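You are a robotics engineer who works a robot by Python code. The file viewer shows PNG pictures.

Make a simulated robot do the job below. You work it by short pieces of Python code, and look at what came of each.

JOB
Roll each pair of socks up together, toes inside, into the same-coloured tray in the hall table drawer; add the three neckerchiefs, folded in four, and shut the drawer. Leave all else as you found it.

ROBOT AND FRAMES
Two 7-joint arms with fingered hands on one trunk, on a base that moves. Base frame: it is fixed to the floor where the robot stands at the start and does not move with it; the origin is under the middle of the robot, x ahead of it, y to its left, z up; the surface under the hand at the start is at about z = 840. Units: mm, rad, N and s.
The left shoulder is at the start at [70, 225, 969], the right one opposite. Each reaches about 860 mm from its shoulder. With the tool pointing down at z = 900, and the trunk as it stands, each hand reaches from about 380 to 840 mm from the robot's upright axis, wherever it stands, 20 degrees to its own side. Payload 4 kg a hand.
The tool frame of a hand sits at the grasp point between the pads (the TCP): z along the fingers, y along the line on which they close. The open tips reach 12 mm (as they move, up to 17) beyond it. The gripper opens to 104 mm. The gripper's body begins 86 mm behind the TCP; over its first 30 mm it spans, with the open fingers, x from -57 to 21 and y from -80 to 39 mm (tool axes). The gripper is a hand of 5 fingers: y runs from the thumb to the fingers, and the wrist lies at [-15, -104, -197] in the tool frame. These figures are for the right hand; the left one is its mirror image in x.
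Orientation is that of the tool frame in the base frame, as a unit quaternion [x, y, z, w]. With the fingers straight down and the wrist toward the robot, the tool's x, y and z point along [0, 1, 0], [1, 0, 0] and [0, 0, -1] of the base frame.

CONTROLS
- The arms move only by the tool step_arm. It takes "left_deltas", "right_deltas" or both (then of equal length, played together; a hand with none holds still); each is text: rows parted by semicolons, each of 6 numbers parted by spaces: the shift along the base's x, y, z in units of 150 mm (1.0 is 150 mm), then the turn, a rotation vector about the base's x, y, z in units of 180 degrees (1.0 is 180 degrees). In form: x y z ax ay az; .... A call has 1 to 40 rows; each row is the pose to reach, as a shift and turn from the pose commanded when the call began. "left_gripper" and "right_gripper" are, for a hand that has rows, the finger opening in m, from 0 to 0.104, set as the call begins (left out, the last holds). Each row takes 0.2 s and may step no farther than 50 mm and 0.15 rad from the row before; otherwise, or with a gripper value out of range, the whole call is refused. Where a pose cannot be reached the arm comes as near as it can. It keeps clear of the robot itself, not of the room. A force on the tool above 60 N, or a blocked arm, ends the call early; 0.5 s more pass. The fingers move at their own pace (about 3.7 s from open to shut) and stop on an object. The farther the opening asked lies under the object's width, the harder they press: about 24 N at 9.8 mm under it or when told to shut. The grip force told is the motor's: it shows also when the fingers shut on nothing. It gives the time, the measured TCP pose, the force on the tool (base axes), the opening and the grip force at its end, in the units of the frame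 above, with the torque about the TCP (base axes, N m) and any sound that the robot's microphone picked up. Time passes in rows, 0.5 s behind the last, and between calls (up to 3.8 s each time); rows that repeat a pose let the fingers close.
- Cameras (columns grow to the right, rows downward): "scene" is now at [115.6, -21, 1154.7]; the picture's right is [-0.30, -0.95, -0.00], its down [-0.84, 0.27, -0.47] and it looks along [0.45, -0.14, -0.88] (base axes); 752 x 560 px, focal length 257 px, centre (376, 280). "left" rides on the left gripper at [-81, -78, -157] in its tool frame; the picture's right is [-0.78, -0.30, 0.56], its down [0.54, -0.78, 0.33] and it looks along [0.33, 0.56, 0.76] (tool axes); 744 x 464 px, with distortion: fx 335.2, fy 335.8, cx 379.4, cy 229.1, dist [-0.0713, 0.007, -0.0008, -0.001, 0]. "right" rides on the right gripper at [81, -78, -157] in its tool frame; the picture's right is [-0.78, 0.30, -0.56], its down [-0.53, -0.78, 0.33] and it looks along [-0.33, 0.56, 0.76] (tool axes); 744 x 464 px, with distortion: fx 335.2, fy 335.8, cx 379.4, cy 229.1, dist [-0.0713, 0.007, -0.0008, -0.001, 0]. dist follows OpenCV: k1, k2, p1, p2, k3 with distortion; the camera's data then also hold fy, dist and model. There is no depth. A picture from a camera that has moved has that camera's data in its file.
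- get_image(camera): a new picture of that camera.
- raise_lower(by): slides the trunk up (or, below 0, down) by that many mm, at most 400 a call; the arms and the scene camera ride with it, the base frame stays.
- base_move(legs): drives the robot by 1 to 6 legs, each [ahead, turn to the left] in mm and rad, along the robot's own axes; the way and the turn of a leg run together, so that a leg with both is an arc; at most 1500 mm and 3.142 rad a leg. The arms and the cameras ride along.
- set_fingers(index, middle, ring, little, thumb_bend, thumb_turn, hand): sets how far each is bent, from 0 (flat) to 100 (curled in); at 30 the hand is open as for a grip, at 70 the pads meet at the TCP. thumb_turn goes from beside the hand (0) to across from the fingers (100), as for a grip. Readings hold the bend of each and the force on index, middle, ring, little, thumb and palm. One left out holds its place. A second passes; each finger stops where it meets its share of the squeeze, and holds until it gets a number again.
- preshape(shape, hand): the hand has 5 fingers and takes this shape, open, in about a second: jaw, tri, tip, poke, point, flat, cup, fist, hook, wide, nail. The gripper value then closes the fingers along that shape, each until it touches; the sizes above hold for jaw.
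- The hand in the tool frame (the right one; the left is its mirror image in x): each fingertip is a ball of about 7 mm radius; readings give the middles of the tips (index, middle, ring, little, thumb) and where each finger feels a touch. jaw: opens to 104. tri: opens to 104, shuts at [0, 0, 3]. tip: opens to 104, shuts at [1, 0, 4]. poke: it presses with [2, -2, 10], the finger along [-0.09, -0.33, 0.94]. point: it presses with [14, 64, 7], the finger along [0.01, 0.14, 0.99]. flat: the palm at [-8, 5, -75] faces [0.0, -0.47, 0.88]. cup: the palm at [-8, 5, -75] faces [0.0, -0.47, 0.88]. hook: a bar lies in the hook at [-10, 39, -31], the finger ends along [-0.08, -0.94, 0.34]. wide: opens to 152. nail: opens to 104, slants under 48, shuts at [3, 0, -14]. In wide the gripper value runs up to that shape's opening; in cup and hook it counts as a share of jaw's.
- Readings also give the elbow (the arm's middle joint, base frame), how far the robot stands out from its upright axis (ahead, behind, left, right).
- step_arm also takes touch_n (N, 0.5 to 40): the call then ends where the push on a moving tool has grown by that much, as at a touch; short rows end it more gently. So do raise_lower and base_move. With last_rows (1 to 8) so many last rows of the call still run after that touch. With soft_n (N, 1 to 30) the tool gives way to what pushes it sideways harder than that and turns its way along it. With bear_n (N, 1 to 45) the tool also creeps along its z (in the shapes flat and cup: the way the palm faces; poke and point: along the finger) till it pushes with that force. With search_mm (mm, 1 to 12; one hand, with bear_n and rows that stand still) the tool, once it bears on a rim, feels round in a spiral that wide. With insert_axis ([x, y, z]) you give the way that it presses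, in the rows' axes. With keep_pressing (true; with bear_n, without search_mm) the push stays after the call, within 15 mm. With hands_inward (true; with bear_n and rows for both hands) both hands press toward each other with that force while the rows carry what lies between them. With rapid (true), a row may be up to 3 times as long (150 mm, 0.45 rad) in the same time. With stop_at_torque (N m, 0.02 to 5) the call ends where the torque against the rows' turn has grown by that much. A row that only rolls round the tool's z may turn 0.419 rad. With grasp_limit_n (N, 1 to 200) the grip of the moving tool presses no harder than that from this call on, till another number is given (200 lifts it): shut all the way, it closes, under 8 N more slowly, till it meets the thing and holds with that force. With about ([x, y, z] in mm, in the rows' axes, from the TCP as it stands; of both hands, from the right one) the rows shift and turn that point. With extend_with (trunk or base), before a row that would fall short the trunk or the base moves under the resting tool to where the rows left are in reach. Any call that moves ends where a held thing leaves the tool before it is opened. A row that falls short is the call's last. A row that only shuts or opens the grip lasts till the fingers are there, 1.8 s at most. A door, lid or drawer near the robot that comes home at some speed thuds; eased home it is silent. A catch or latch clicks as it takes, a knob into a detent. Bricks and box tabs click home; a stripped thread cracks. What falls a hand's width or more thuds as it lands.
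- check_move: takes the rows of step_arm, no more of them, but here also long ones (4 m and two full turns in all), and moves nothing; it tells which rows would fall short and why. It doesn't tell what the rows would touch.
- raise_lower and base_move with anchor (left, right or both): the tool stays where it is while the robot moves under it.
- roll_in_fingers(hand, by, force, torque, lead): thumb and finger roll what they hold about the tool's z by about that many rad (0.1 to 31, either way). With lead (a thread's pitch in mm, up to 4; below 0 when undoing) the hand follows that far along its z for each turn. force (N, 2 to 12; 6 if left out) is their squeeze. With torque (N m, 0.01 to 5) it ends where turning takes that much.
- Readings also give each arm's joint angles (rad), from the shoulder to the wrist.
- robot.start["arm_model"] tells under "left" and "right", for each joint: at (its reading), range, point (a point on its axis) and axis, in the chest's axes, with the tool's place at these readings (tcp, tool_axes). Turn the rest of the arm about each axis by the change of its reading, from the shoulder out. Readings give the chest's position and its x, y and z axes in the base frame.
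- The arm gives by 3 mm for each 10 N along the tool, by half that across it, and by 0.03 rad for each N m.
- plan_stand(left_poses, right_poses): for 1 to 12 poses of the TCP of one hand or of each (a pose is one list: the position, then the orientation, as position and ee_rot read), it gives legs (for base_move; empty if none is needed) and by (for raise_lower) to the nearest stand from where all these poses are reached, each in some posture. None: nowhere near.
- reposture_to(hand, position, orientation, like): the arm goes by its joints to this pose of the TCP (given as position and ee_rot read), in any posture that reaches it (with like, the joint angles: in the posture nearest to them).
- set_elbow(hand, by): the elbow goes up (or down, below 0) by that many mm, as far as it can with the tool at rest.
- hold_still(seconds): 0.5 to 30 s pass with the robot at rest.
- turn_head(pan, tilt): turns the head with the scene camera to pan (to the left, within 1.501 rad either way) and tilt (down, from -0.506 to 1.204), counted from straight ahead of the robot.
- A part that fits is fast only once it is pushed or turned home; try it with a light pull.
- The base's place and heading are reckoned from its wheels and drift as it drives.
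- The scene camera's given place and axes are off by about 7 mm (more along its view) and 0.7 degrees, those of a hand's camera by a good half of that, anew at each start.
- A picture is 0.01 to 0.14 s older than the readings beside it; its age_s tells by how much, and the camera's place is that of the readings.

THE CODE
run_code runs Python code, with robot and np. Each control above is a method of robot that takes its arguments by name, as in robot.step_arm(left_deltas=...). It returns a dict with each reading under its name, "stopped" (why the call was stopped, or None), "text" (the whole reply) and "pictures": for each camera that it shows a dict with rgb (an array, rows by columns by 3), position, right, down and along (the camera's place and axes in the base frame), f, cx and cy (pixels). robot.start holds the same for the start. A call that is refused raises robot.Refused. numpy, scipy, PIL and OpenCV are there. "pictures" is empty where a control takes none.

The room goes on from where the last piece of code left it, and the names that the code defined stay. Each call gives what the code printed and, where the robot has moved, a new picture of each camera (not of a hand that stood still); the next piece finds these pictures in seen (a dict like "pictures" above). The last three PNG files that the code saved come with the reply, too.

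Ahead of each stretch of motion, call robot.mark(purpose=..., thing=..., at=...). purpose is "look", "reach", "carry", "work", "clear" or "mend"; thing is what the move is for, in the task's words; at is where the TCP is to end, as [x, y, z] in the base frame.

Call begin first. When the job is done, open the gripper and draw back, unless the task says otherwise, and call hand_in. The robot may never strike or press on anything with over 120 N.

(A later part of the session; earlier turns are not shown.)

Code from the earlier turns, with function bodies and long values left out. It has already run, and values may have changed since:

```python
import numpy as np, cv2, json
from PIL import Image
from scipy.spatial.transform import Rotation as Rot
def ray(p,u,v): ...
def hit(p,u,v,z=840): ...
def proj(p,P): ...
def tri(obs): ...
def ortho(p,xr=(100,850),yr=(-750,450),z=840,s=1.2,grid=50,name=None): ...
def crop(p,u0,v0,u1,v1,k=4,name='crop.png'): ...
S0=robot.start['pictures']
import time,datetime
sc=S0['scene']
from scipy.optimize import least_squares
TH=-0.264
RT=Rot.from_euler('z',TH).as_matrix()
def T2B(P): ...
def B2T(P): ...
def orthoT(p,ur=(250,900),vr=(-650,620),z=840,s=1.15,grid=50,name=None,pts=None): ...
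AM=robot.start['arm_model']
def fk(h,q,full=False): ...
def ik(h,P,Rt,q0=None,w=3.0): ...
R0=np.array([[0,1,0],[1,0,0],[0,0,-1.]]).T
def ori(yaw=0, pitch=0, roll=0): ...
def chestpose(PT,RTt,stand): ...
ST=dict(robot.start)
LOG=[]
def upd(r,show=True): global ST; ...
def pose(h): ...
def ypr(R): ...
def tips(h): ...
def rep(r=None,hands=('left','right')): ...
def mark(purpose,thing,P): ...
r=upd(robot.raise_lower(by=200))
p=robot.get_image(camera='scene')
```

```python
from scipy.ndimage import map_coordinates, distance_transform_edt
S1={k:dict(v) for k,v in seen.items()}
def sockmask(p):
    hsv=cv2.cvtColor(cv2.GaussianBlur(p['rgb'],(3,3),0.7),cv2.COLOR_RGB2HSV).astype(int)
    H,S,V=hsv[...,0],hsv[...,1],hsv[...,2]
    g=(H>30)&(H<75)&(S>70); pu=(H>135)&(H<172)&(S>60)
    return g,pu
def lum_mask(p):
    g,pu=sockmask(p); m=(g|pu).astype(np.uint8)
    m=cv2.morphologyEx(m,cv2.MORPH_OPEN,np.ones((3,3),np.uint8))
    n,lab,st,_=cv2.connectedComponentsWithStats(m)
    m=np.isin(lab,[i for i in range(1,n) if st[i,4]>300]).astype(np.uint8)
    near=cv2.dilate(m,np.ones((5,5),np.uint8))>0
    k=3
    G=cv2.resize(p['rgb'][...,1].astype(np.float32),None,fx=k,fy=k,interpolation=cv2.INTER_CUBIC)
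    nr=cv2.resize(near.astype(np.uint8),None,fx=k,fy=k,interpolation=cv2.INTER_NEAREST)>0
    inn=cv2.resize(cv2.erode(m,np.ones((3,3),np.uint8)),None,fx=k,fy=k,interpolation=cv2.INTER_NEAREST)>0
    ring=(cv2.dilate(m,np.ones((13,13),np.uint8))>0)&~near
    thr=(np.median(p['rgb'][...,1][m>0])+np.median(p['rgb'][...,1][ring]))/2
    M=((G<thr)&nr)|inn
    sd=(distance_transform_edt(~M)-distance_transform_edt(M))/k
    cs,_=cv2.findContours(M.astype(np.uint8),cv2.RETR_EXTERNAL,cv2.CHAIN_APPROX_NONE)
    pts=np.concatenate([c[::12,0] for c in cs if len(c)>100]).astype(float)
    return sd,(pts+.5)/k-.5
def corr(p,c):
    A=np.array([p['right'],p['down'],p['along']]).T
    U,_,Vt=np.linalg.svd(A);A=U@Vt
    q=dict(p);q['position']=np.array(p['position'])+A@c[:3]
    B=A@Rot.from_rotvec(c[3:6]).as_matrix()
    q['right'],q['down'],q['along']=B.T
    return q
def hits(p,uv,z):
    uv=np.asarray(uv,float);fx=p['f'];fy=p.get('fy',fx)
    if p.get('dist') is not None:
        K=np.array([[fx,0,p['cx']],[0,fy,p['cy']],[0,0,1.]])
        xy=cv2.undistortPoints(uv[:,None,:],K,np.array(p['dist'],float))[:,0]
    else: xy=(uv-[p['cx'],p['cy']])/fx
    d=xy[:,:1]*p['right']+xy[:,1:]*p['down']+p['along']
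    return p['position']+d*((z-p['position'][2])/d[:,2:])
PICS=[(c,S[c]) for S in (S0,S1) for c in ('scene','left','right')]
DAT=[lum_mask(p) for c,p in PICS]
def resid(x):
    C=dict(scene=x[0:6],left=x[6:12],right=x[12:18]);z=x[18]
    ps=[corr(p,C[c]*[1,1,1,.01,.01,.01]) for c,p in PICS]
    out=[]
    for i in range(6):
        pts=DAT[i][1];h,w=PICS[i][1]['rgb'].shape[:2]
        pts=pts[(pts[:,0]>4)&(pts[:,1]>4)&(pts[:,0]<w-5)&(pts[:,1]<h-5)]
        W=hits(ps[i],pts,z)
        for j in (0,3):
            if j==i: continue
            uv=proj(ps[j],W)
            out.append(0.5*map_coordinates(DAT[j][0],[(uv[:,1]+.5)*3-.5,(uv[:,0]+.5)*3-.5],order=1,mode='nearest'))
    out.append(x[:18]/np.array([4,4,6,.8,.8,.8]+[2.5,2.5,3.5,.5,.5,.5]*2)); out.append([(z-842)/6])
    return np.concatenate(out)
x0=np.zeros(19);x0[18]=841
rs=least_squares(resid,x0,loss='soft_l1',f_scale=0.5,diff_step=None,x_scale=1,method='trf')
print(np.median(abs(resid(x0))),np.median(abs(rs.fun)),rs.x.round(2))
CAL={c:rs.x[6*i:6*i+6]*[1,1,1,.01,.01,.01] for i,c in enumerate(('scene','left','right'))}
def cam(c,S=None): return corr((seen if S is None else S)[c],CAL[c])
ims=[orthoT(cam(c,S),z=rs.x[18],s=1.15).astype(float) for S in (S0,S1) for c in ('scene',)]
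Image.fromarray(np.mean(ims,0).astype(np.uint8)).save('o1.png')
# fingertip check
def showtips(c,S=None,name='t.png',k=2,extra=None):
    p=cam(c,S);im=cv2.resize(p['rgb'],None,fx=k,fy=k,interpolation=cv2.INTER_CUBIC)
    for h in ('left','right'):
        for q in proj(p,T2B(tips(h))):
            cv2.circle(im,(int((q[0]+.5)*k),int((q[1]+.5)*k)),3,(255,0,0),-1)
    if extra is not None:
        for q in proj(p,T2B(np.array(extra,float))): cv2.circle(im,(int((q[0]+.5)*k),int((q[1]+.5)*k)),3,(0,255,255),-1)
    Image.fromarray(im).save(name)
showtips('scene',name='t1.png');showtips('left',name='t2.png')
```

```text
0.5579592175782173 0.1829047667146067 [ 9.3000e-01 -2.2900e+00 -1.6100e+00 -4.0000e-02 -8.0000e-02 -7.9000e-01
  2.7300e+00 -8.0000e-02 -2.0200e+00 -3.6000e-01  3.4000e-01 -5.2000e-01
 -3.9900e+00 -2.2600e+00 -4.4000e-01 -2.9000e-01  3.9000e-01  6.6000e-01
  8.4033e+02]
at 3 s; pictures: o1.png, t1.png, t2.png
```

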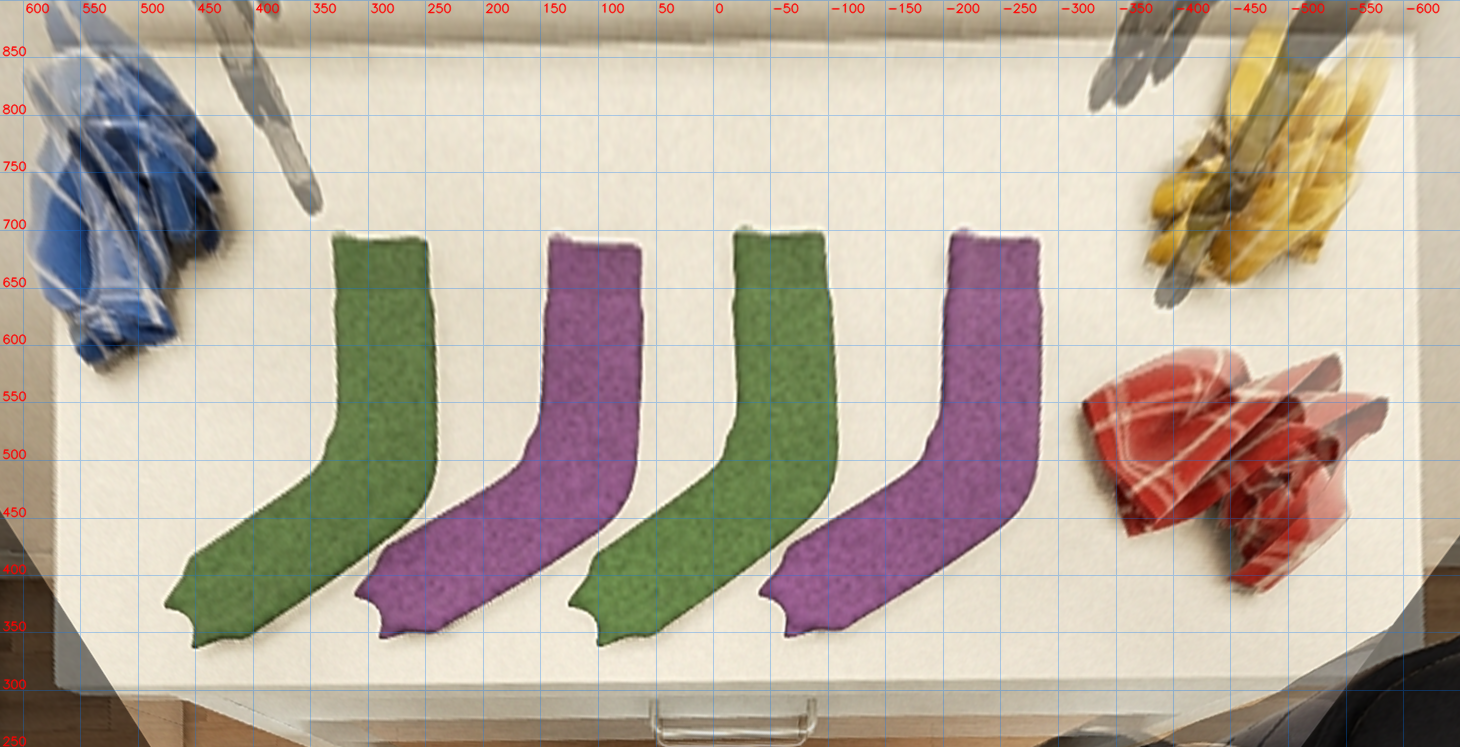

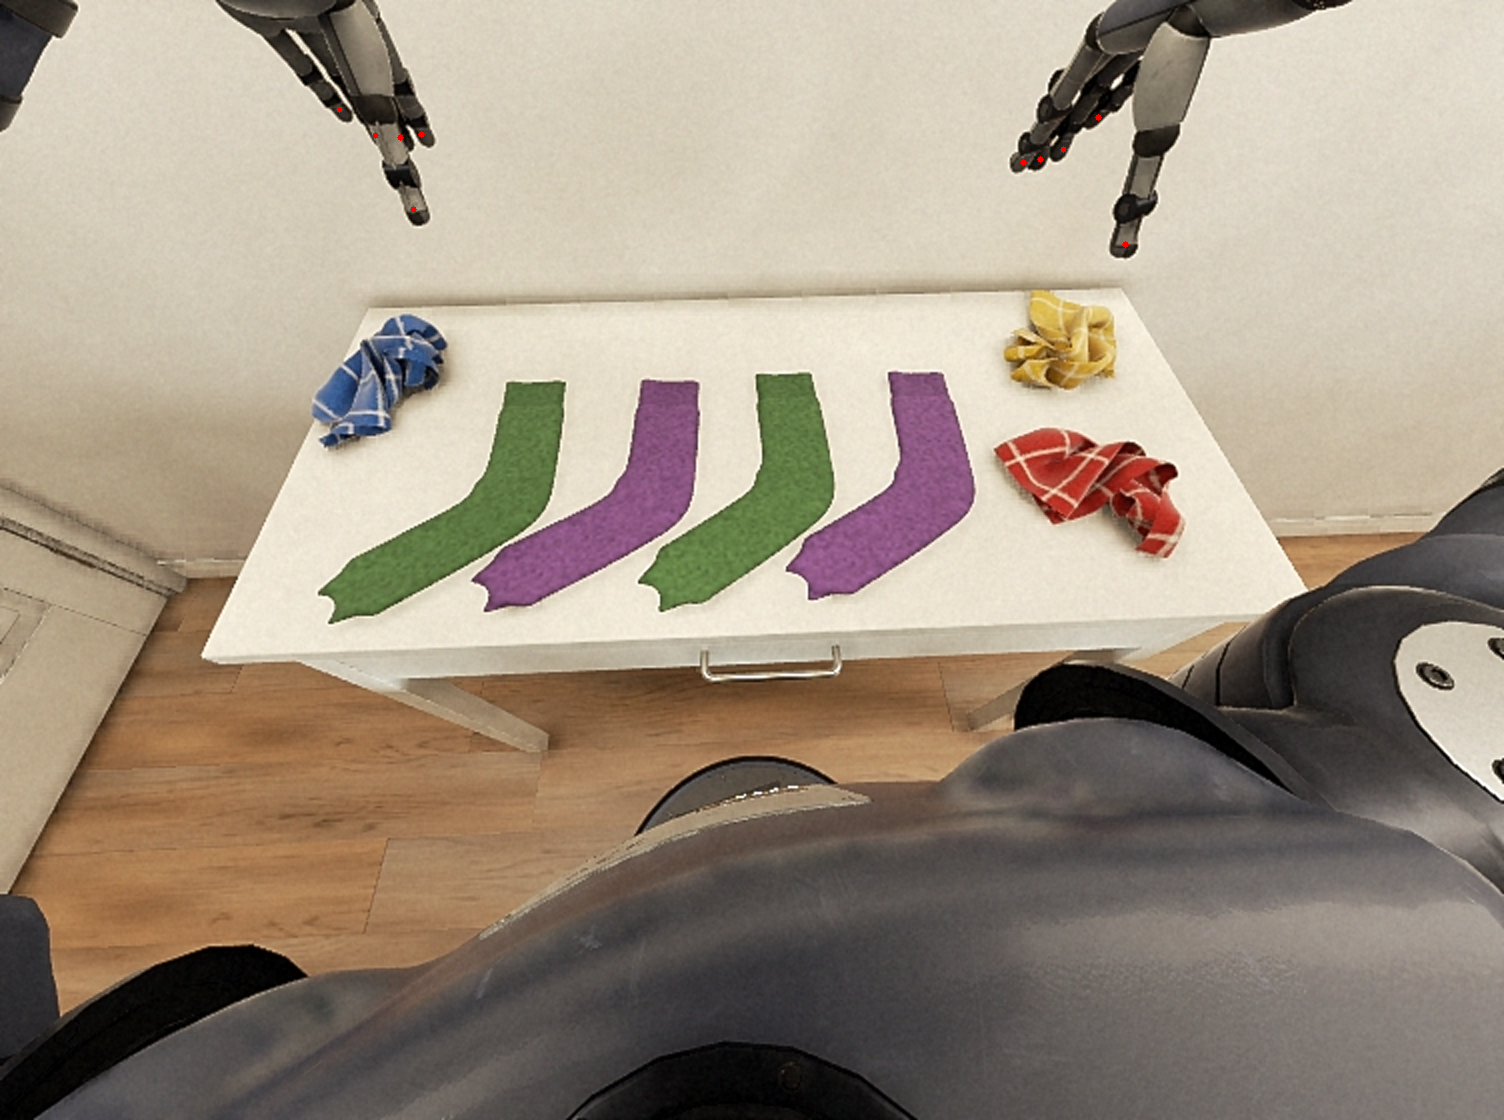

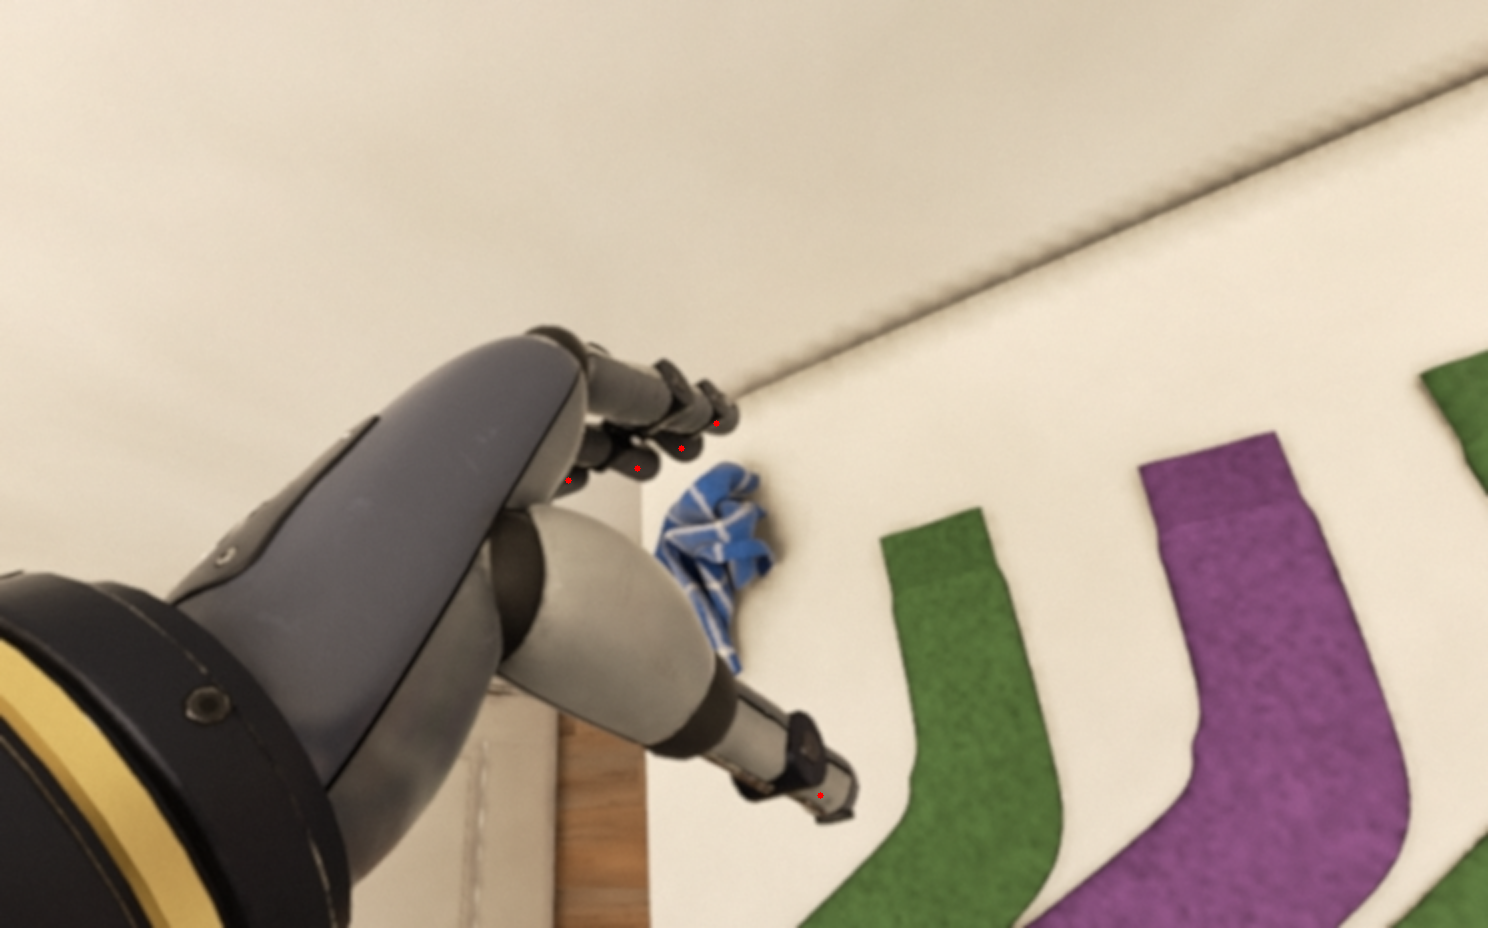

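```python
from scipy.interpolate import PchipInterpolator
from scipy.spatial.transform import Slerp
ZT=838.0
def asR(o): return ori(*o) if np.ndim(o)==1 else np.array(o)
def dense(h,wps,n=200,start=None):
    P0,Ra=pose(h) if start is None else start
    Ps=[P0];Rs=[Ra]
    for w in wps:
        Ps.append(np.array(w[0],float)); Rs.append(Rs[-1] if len(w)<2 or w[1] is None else asR(w[1]))
    return np.array(Ps),Rot.from_matrix(np.array(Rs))
def plan(paths,v=35,w=0.11,ease=True,lin=False,n=None,starts={}):
    # paths: {hand:[(P,ori),...]}, same number of waypoints per hand
    D={h:dense(h,p,start=starts.get(h)) for h,p in paths.items()}
    seg=np.max([np.maximum(np.linalg.norm(np.diff(P,axis=0),axis=1)/v,(R[1:]*R[:-1].inv()).magnitude()/w) for P,R in D.values()],0)+1e-3
    t=np.r_[0,np.cumsum(seg)]
    N=n or max(1,int(np.ceil(t[-1]+(1.5 if ease else 0))))
    while True:
        s=np.arange(1,N+1)/N
        if ease and N>3:
            vel=np.minimum(1,np.minimum(np.arange(1,N+1),np.arange(N,0,-1))/2.5); s=np.cumsum(vel)/vel.sum()
        tt=np.clip(s*t[-1],0,t[-1]);out={};ok=True
        for h,(P,R) in D.items():
            Pp=np.array([np.interp(tt,t,P[:,k]) for k in range(3)]).T if lin or len(P)<3 else PchipInterpolator(t,P)(tt)
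            Rr=Slerp(t,R)(tt)
            A=np.vstack([P[:1],Pp]);RR=Rot.concatenate([R[0],Rr])
            if np.linalg.norm(np.diff(A,axis=0),axis=1).max()>48 or (RR[1:]*RR[:-1].inv()).magnitude().max()>0.145: ok=False
            out[h]=(Pp,Rr)
        if ok: return out
        N+=1
def rowtext(h,Pp,Rr,start=None):
    P0,Ra=pose(h) if start is None else start
    dP=T2B(Pp-P0)/150; rv=T2B((Rr*Rot.from_matrix(Ra).inv()).as_rotvec())/np.pi
    return '; '.join(' '.join('%.4f'%x for x in np.r_[a,b]) for a,b in zip(dP,rv))
def go(left=None,right=None,lg=None,rg=None,v=35,w=0.11,ease=True,lin=False,n=None,hold=0,pre=0,check=False,show=True,**kw):
    paths={h:p for h,p in (('left',left),('right',right)) if p is not None}
    out=plan(paths,v,w,ease,lin,n);args={}
    for h,(Pp,Rr) in out.items():
        tx=rowtext(h,Pp,Rr)
        if hold: tx+=('; '+tx.split('; ')[-1])*hold
        if pre: tx='0 0 0 0 0 0; '*pre+tx
        args[h+'_deltas']=tx
    if check:
        r=robot.check_move(**args);print(r['text']);return r
    if lg is not None: args['left_gripper']=lg/1000
    if rg is not None: args['right_gripper']=rg/1000
    t0=time.time()
    r=upd(robot.step_arm(**args,**kw),False)
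    if show:
        rep(r,list(paths)); print('  rows',len(Pp),'wall %.0fs'%(time.time()-t0))
    return r
def rel(h,d,o=None):
    return (pose(h)[0]+np.array(d,float),o)
def snap():
    return {c:robot.get_image(camera=c)['pictures'][c] for c in ('scene','left','right')}
p=cam('scene')
print('door foot',B2T(hit(p,85,296,0)).round(),B2T(hit(p,5,445,0)).round())
go(left=[((372,92,900),(-55,0))],right=[((685,-50,900),(20,0))],check=True)
go(left=[((372,92,900),(-55,0)),((372,443,860),(-55,0))],right=[((685,-50,900),(20,0)),((681,296,860),(20,0))],check=True,v=45)
go(left=[((372,92,900),(-55,0)),((372,443,860),(-55,0))],right=[((685,-50,900),(20,0)),((681,296,860),(25,-20))],check=True,v=45)
```

```text
door foot [ 802. 1662.    0.] [  75. 1654.    0.]
every row is in reach
left fingertips at the last pose, as now bent (base frame): [[397.0, -64.0, 898.0], [413.0, -60.0, 897.0], [429.0, -55.0, 901.0], [443.0, -47.0, 920.0], [363.0, 48.0, 899.0]]
right fingertips at the last pose, as now bent (base frame): [[705.0, -216.0, 898.0], [708.0, -233.0, 897.0], [709.0, -249.0, 901.0], [708.0, -265.0, 920.0], [589.0, -231.0, 899.0]]
right hand would fall short: row 28 (row 28: the arm is stretched; short by 16.0 mm and 0.0 rad; no clear posture reaches the last pose from here; it does with the base 100.0 mm ahead and 0.0 to the left; it does with the tool turned by [0.401, -0.332, 0.0] rad about the base axes; with extend_with the robot looks for a place from which the rows are in reach)
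left fingertips at the last pose, as now bent (base frame): [[488.0, 275.0, 858.0], [505.0, 279.0, 857.0], [521.0, 284.0, 861.0], [534.0, 292.0, 880.0], [454.0, 387.0, 859.0]]
right fingertips at the last pose, as now bent (base frame): [[792.0, 119.0, 858.0], [794.0, 102.0, 857.0], [795.0, 86.0, 861.0], [795.0, 70.0, 880.0], [675.0, 104.0, 859.0]]
every row is in reach
left fingertips at the last pose, as now bent (base frame): [[488.0, 275.0, 858.0], [505.0, 279.0, 857.0], [521.0, 284.0, 861.0], [534.0, 292.0, 880.0], [454.0, 387.0, 859.0]]
right fingertips at the last pose, as now bent (base frame): [[788.0, 124.0, 878.0], [792.0, 107.0, 878.0], [794.0, 90.0, 881.0], [788.0, 74.0, 899.0], [680.0, 99.0, 839.0]]
at 3 s; pictures: scene
```

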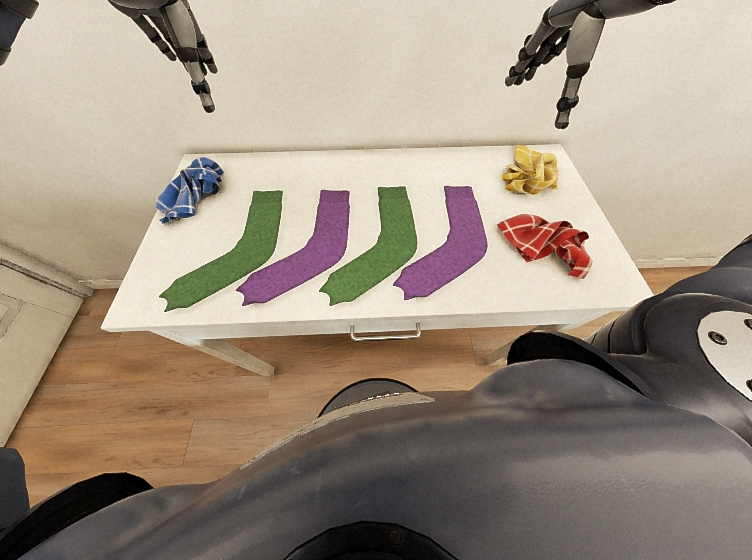

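```python
mark('reach','green sock (toe and cuff)',(371,93,885))
go(left=[((400,110,960),(-45,0)),((371,93,885),(-54,0))],right=[((670,-70,960),(5,0)),((682,-55,885),(0,0))],lg=36,rg=36,v=40)
print(ST['left_fingertips'],ST['right_fingertips'])
```

```text
t 6.4 stopped: None {"left joints allow a turn about the tool's z of": [3.491, -1.222], "right joints allow a turn about the tool's z of": [1.92, -2.094]}
  left P [370.5  93.6 885.4] ypr [-54.   -0.3  -0.1] F [0.8 0.7 0.5] w 35.5 gf 0.2 ff [0.0, 0.0, 0.0, 0.0, 0.0, 0.0] q [ 1.05  0.62 -1.33  2.2   1.   -1.12  0.31]
  right P [681.9 -54.6 885.2] ypr [-0.1  0.1 -0.1] F [-2.3 -1.   0.2] w 36.7 gf 0.1 ff [0.0, 0.0, 0.0, 0.0, 0.0, 0.0] q [ 1.09  0.7  -1.13  1.59  0.64 -1.37  1.08]
  rows 14 wall 3s
[[-6.1, 24.8, 3.0], [11.2, 25.3, 3.7], [26.9, 25.7, -0.5], [41.9, 27.7, -12.1], [0.4, -26.2, 2.3]] [[5.9, 24.7, 4.8], [-10.5, 25.4, 4.1], [-27.9, 26.0, 0.1], [-42.0, 28.2, -12.3], [-1.1, -26.2, 3.3]]
at 6 s; pictures: scene, right, left
```

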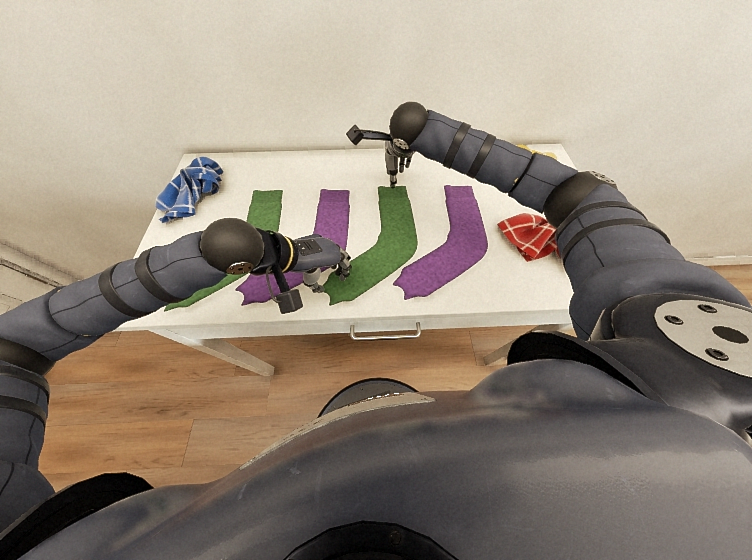

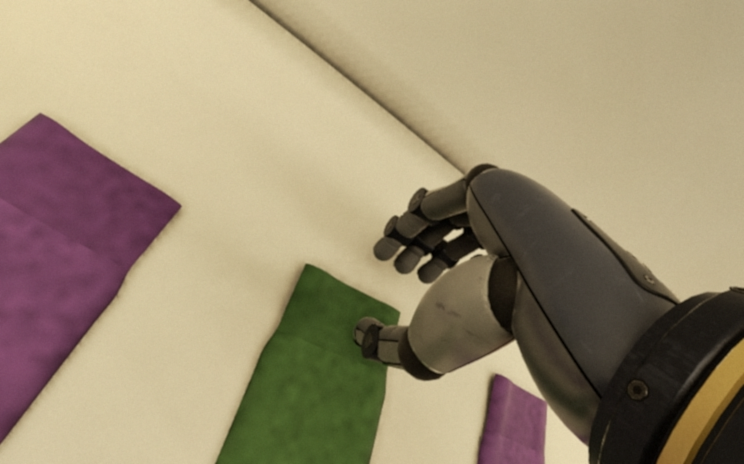

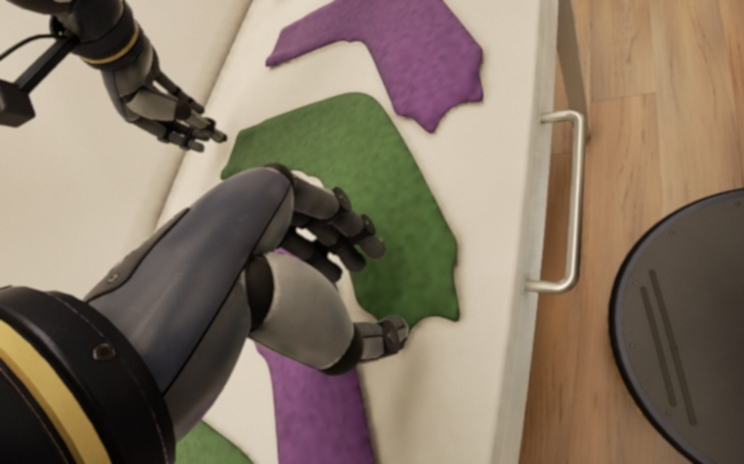

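```python
S2={k:dict(v) for k,v in seen.items()}
a=orthoT(cam('left'),(290,480),(-20,200),z=841,s=3.2,grid=20,pts=tips('left'))
b=orthoT(cam('right'),(590,780),(-160,60),z=841,s=3.2,grid=20,pts=tips('right'))
Image.fromarray(np.hstack([a,b])).save('o.png')
def triT(obs):
    P,e=tri(obs);return B2T(P).round(1),np.round(e,1)
print(triT([(cam('left'),569,285),(cam('scene',S0),344.5,304.5),(cam('scene',S1),353,338)]))
print(triT([(cam('left'),579,117),(cam('scene',S0),435.5,301.5),(cam('scene',S1),418,336)]))
print(triT([(cam('left'),458,321),(cam('scene',S0),310,252.5),(cam('scene',S1),331,305.5)]))
print(triT([(cam('left'),432,133),(cam('scene',S0),400,226),(cam('scene',S1),393,285)]))
crop(seen['left'],330,60,530,360,4,'c1.png')
```

```text
(array([286.6,  54.3, 761.9]), array([0.1, 0.5, 0.6]))
(array([288.4, -99.2, 755.7]), array([0.4, 0.9, 0.7]))
(array([338.7,  98.3, 838.2]), array([1.2, 0.9, 1. ]))
(array([382.6, -40. , 841.6]), array([0.3, 0.6, 0.8]))
at 6 s; pictures: o.png, c1.png
```

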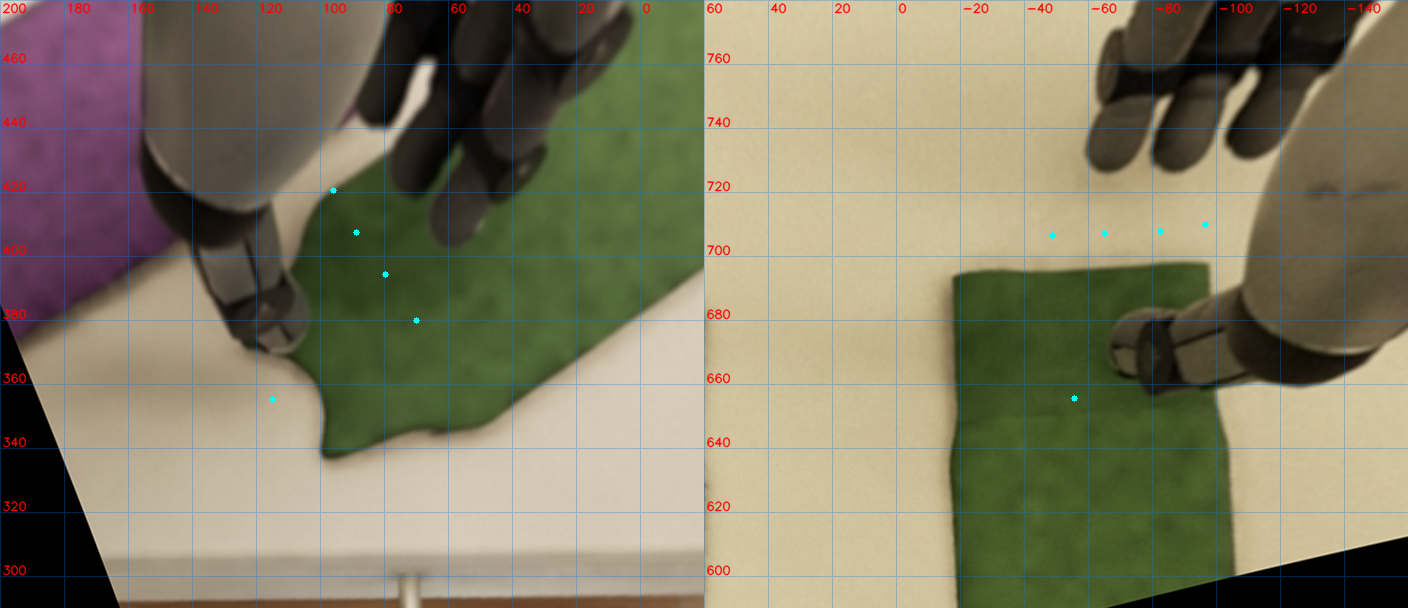

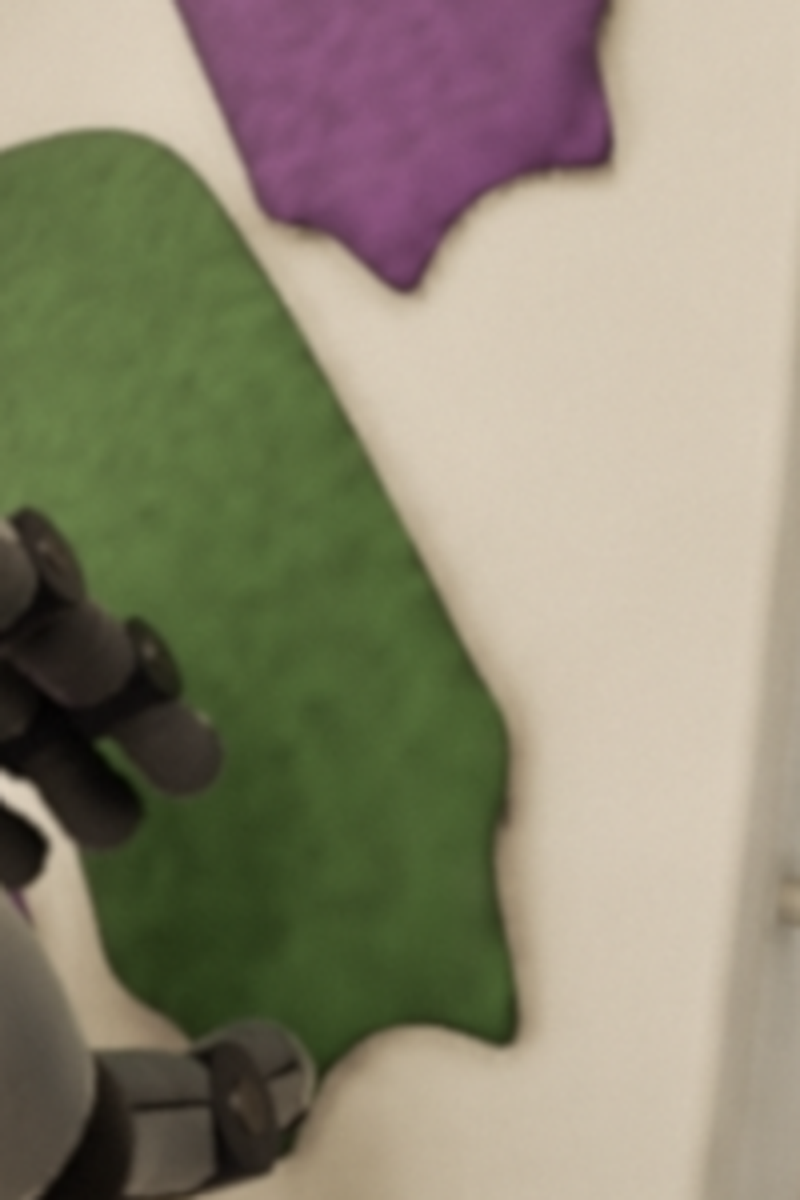

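```python
mark('reach','green sock (toe and cuff)',(372,93,846))
go(left=[((372,92,861),None)],right=[((681,-55,861),None)],v=15,ease=False)
r=go(left=[((372,92,838),None)],right=[((681,-55,838),None)],v=2.5,ease=False,touch_n=5)
print(r['text'])
print(tips('left').round(1),tips('right').round(1))
```

```text
t 7.3 stopped: None {"left joints allow a turn about the tool's z of": [3.491, -1.222], "right joints allow a turn about the tool's z of": [1.92, -2.094]}
  left P [371.4  91.  861.7] ypr [-54.   -0.3  -0.1] F [0.3 0.1 0.8] w 35.5 gf 0.1 ff [0.0, 0.1, 0.0, 0.0, 0.0, 0.0] q [ 1.01  0.62 -1.36  2.17  0.94 -1.08  0.29]
  right P [680.7 -55.1 861.9] ypr [-0.1 -0.  -0.2] F [-1.9 -1.1 -0.9] w 36.7 gf 0.0 ff [0.0, 0.1, 0.0, 0.0, 0.1, 0.1] q [ 1.06  0.7  -1.16  1.57  0.62 -1.32  1.1 ]
  rows 2 wall 2s
t 9.1 stopped: stopped in row 6 (left hand): the force on the tool changed by as much as was asked; the commanded pose now lies on the row's line, as far along as the tool got {"left joints allow a turn about the tool's z of": [3.491, -1.222], "right joints allow a turn about the tool's z of": [1.92, -2.094], 'stopped in row 6 (left hand)': "the force on the tool changed by as much as was asked; the commanded pose now lies on the row's line, as far along as the tool got"}
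  left P [372.2  91.7 853.3] ypr [-54.   -0.5  -0.1] F [-0.3  1.5  2.1] w 35.9 gf 0.1 ff [0.0, 0.0, 0.0, 0.1, 0.0, 0.0] q [ 0.99  0.62 -1.37  2.15  0.93 -1.07  0.28]
  right P [680.3 -54.5 853.5] ypr [-0.1  0.1 -0.1] F [-3.2 -1.3  1.3] w 35.5 gf 0.0 ff [0.1, 0.1, 0.0, 0.0, 0.0, 0.0] q [ 1.04  0.69 -1.16  1.56  0.6  -1.31  1.1 ]
  rows 10 wall 16s
time: 9.1
left_position: [383.2, -8.6, 853.3]
left_ee_rot: [0.983, 0.181, 0.0, 0.004]
left_wrist_force: [0.1, 1.5, 2.1]
left_moment: [-0.17, -0.01, 0.1]
left_width: 35.9
left_grip_force: 0.1
left_shape: jaw
left_bend: [56.0, 57.0, 56.0, 56.0, 56.0, 100.0]
left_finger forces: [0.0, 0.0, 0.0, 0.1, 0.0, 0.0]
left_fingertips: [[-6.1, 24.8, 3.0], [11.2, 25.3, 3.7], [26.9, 25.7, -0.5], [41.9, 27.7, -12.1], [0.4, -26.2, 2.3]]
left_joint angles: [0.99, 0.618, -1.367, 2.154, 0.927, -1.066, 0.283]
left_elbow: [307.0, 400.0, 1019.0]
right_position: [642.5, -230.1, 853.5]
right_ee_rot: [0.794, 0.607, -0.001, 0.0]
right_wrist_force: [-3.4, -0.4, 1.3]
right_moment: [0.09, -0.67, 0.1]
right_width: 35.5
right_grip_force: 0.0
right_shape: jaw
right_bend: [56.0, 56.0, 56.0, 56.0, 57.0, 100.0]
right_finger forces: [0.1, 0.1, 0.0, 0.0, 0.0, 0.0]
right_fingertips: [[5.9, 24.7, 4.8], [-10.5, 25.4, 4.1], [-27.9, 26.0, 0.1], [-42.0, 28.2, -12.3], [0.2, -25.5, 3.3]]
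right_joint angles: [1.045, 0.689, -1.157, 1.56, 0.604, -1.307, 1.105]
right_elbow: [304.0, -421.0, 1043.0]
left joints allow a turn about the tool's z of: [3.491, -1.222]
right joints allow a turn about the tool's z of: [1.92, -2.094]
trunk travel left (down, up): [-665.0, 275.0]
robot x, y, heading: [-0.7, -0.3, -0.004]
stands out: [700.0, 270.0, 470.0, 500.0]
chest position: [-0.3, 0.0, 1169.5]
chest axes: [[1.0, 0.0, 0.0003], [0.0, 1.0, -0.0001], [-0.0003, 0.0001, 1.0]]
head pan, tilt: [-0.307, 1.077]
stopped in row 6 (left hand): the force on the tool changed by as much as was asked; the commanded pose now lies on the row's line, as far along as the tool got
[[381.8  68.  850.5]
 [396.1  77.8 849.8]
 [409.   86.7 854. ]
 [422.3  94.  865.6]
 [357.1 113.1 850.8]] [[705.  -48.6 848.7]
 [705.7 -65.  849.4]
 [706.2 -82.4 853.4]
 [708.4 -96.5 865.8]
 [654.8 -54.2 850.2]]
at 9 s; pictures: scene, right, left
```

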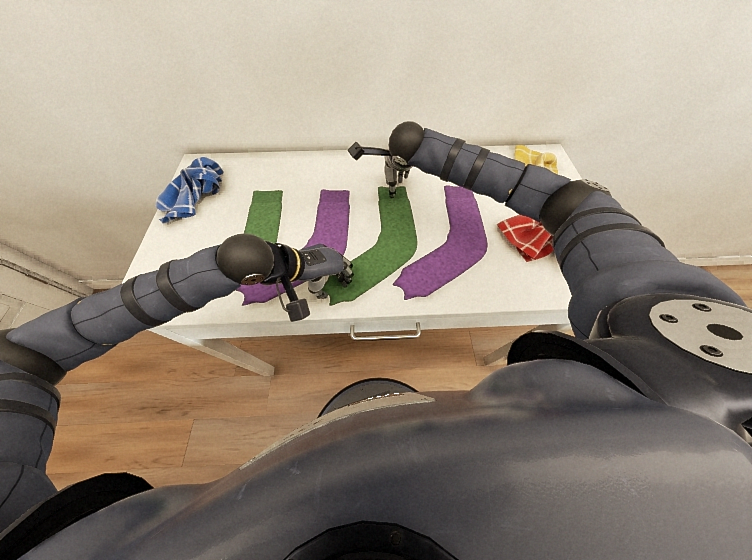

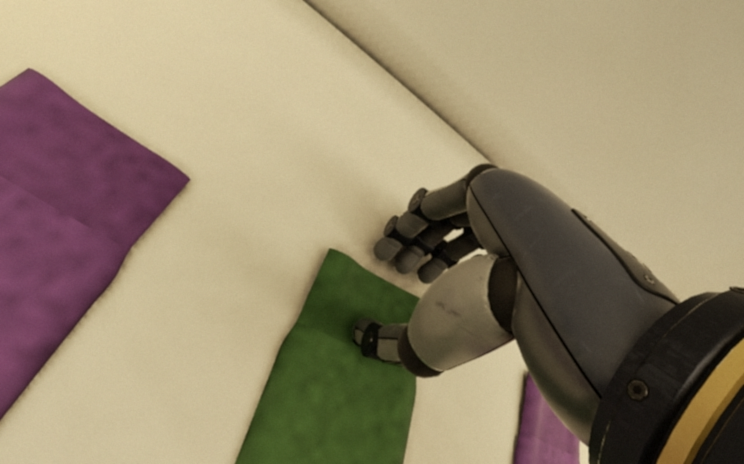

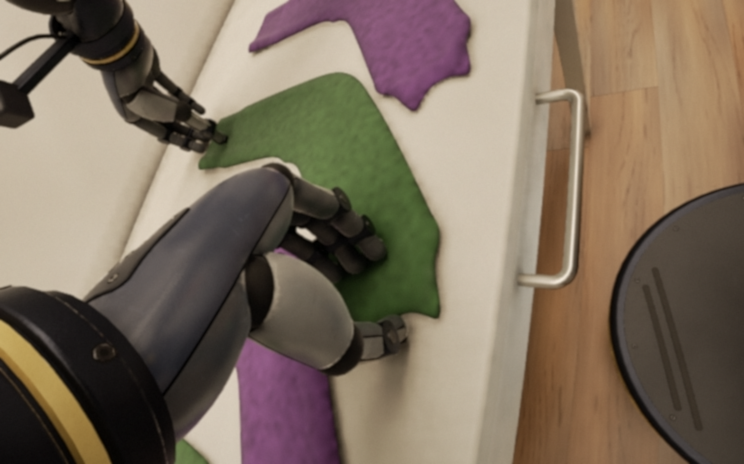

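```python
def still(hands,n=4,lg=None,rg=None,show=True,**kw):
    args={h+'_deltas':'; '.join(['0 0 0 0 0 0']*n) for h in hands}
    if lg is not None: args['left_gripper']=lg/1000
    if rg is not None: args['right_gripper']=rg/1000
    t0=time.time();r=upd(robot.step_arm(**args,**kw),False)
    if show: rep(r,hands);print('  wall %.0fs'%(time.time()-t0))
    return r
def rep(r=None,hands=('left','right')):
    if r is not None:
        print('t',r.get('time'),'stopped:',r.get('stopped'),{k:v for k,v in r.items() if k not in robot.start and k!='pictures' and 'joints allow' not in k and not k.startswith('stopped')})
    for h in hands:
        P,R=pose(h)
        print(' ',h,'P',P.round(1),'ypr',ypr(R).round(1),'F',B2T(ST[h+'_wrist_force']).round(1),'w',ST[h+'_width'],'gf',ST[h+'_grip_force'],'ff',ST[h+'_finger forces'],'q',np.round(ST[h+'_joint angles'],2))
mark('work','green sock (pinch toe and cuff)',(372,92,850))
r=still(['left','right'],5,bear_n=5)
print(tips('left').round(1),tips('right').round(1))
```

```text
t 10.6 stopped: None {'left_mean force': [0.21, 2.15, 4.11], 'right_mean force': [-3.52, -0.44, 3.98]}
  left P [372.2  91.6 853.4] ypr [-54.   -0.7  -0. ] F [-0.2  2.8  5.5] w 33.9 gf 0.1 ff [0.0, 0.0, 0.0, 0.0, 0.0, 0.0] q [ 0.99  0.62 -1.37  2.15  0.92 -1.06  0.28]
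  right P [680.4 -54.8 852.9] ypr [-0.1  0.1 -0.1] F [-3.3 -1.5  4.8] w 36.7 gf 0.1 ff [0.0, 0.0, 0.0, 0.0, 0.0, 0.0] q [ 1.04  0.69 -1.16  1.56  0.6  -1.3   1.1 ]
  wall 18s
[[382.4  67.5 849.4]
 [396.1  77.7 850. ]
 [409.1  86.6 854.2]
 [422.3  93.9 865.8]
 [357.1 113.  850.8]] [[705.1 -48.9 848.1]
 [705.7 -65.3 848.8]
 [706.3 -82.7 852.8]
 [708.5 -96.8 865.2]
 [654.9 -54.5 849.6]]
at 11 s; pictures: scene
```

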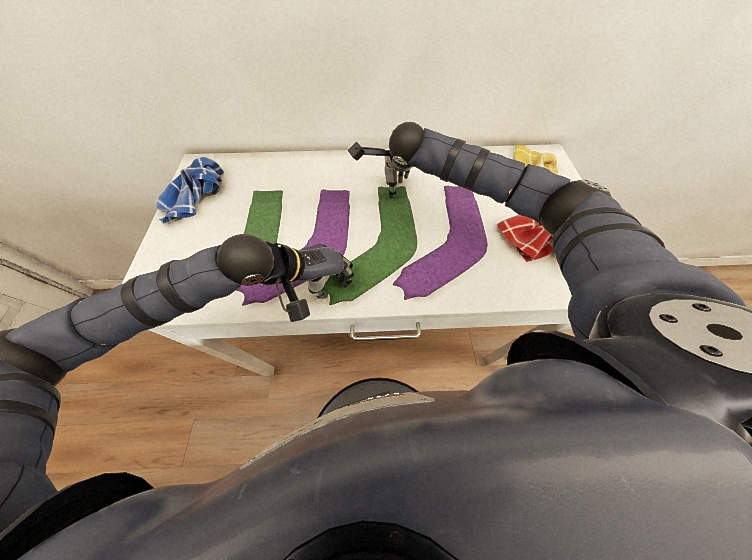

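```python
r=still(['left','right'],3,lg=0,rg=0,bear_n=5)
print(tips('left').round(1),tips('right').round(1))
S=snap()
a=cv2.resize(S['left']['rgb'][150:400,280:530],None,fx=3,fy=3,interpolation=cv2.INTER_CUBIC)
b=cv2.resize(S['right']['rgb'][150:400,240:490],None,fx=3,fy=3,interpolation=cv2.INTER_CUBIC)
Image.fromarray(np.hstack([a,b])).save('z.png')
```

```text
t 13.6 stopped: None {'left_mean force': [1.32, 0.66, 4.5], 'right_mean force': [-4.59, -0.89, 4.58]}
  left P [371.9  91.8 853.2] ypr [-53.9  -0.2   0.2] F [0.5 1.5 7.2] w 0.0 gf 23.9 ff [0.0, 0.0, 0.1, 0.0, 0.0, 0.0] q [ 0.99  0.61 -1.37  2.15  0.92 -1.07  0.29]
  right P [680.3 -54.6 852.7] ypr [-0.1 -0.2 -0.1] F [-3.6 -2.1  5.9] w 0.0 gf 23.2 ff [0.0, 0.0, 0.0, 0.0, 0.0, 0.0] q [ 1.04  0.69 -1.16  1.56  0.6  -1.3   1.11]
  wall 49s
[[367.8  84.9 849.6]
 [382.1  93.9 849.8]
 [392.8 108.  852.3]
 [407.5 115.5 865.5]
 [368.7  97.4 848.8]] [[681.3 -47.2 849. ]
 [683.3 -63.5 848.7]
 [680.8 -81.9 851. ]
 [682.7 -96.2 865.3]
 [676.9 -54.3 850.7]]
at 14 s; pictures: scene, right, left, z.png
```

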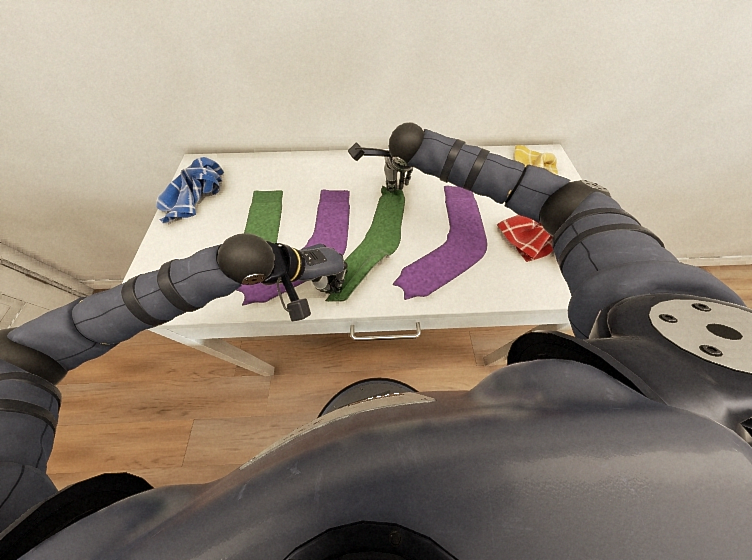

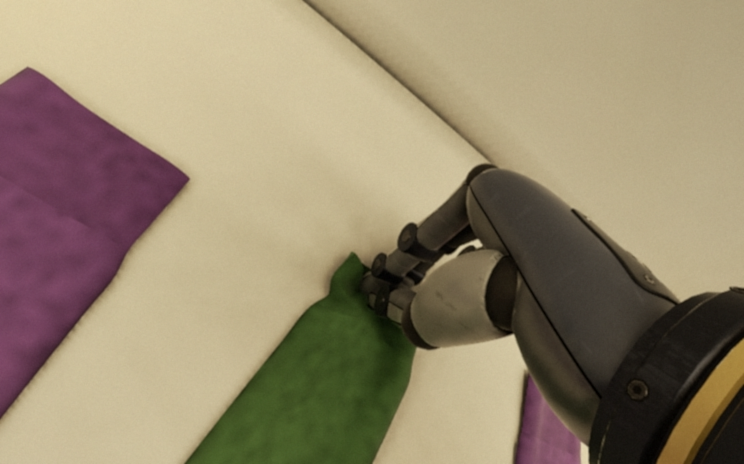

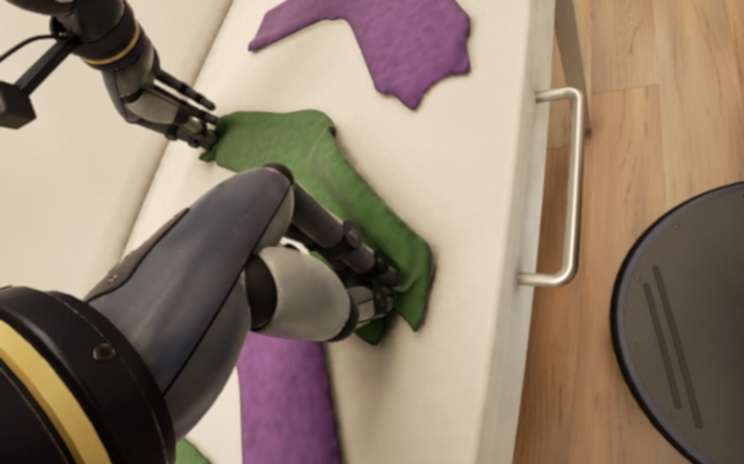

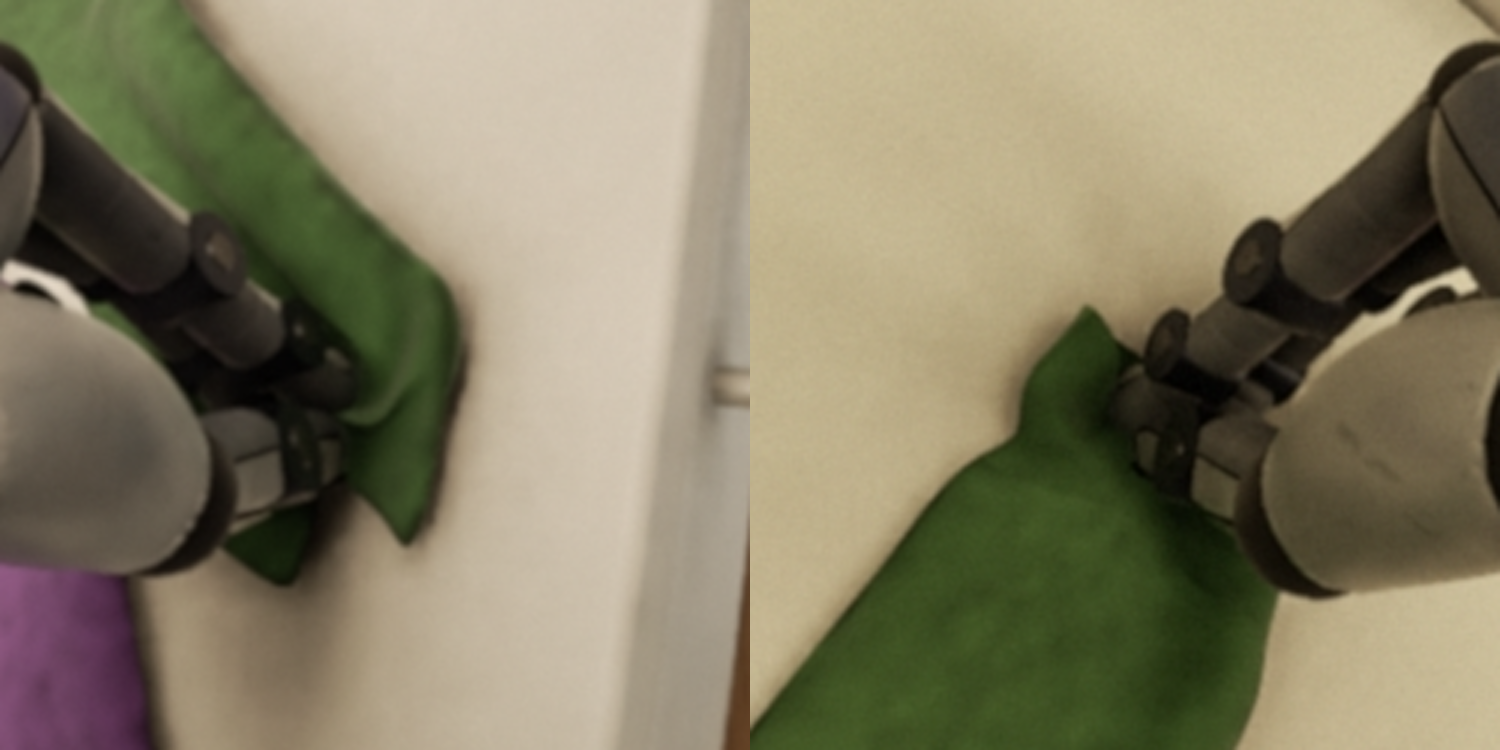

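```python
nrm=np.array([-0.443,-0.897,0]);TL=np.array([383,425,862.]);TR=np.array([654,291,862.])
mark('carry','green sock onto its mate',TL+125*nrm+[0,0,135])
go(left=[((383,78,905),None),((365,150,995),None),(TL+125*nrm+[0,0,135],None)],
   right=[((660,-55,905),None),((636,16,995),(5,-5)),(TR+125*nrm+[0,0,135],(10,-10))],v=30)
```

```text
t 16.8 stopped: None {}
  left P [327.3 313.8 994.2] ypr [-54.   -0.1  -0.1] F [ 1.4 -0.2 -0.3] w 0.0 gf 23.9 ff [0.0, 0.0, 0.0, 0.0, 0.1, 0.0] q [ 1.07  1.31 -0.93  2.22  1.78 -1.16 -0.36]
  right P [599.2 179.2 993. ] ypr [10.  -9.7 -0.1] F [-1.5 -2.  -0.4] w 0.0 gf 23.8 ff [0.0, 0.0, 0.1, 0.0, 0.0, 0.0] q [ 1.3   0.19 -1.22  1.57  0.49 -1.63  1.23]
  rows 13 wall 33s
at 17 s; pictures: scene, right, left
```

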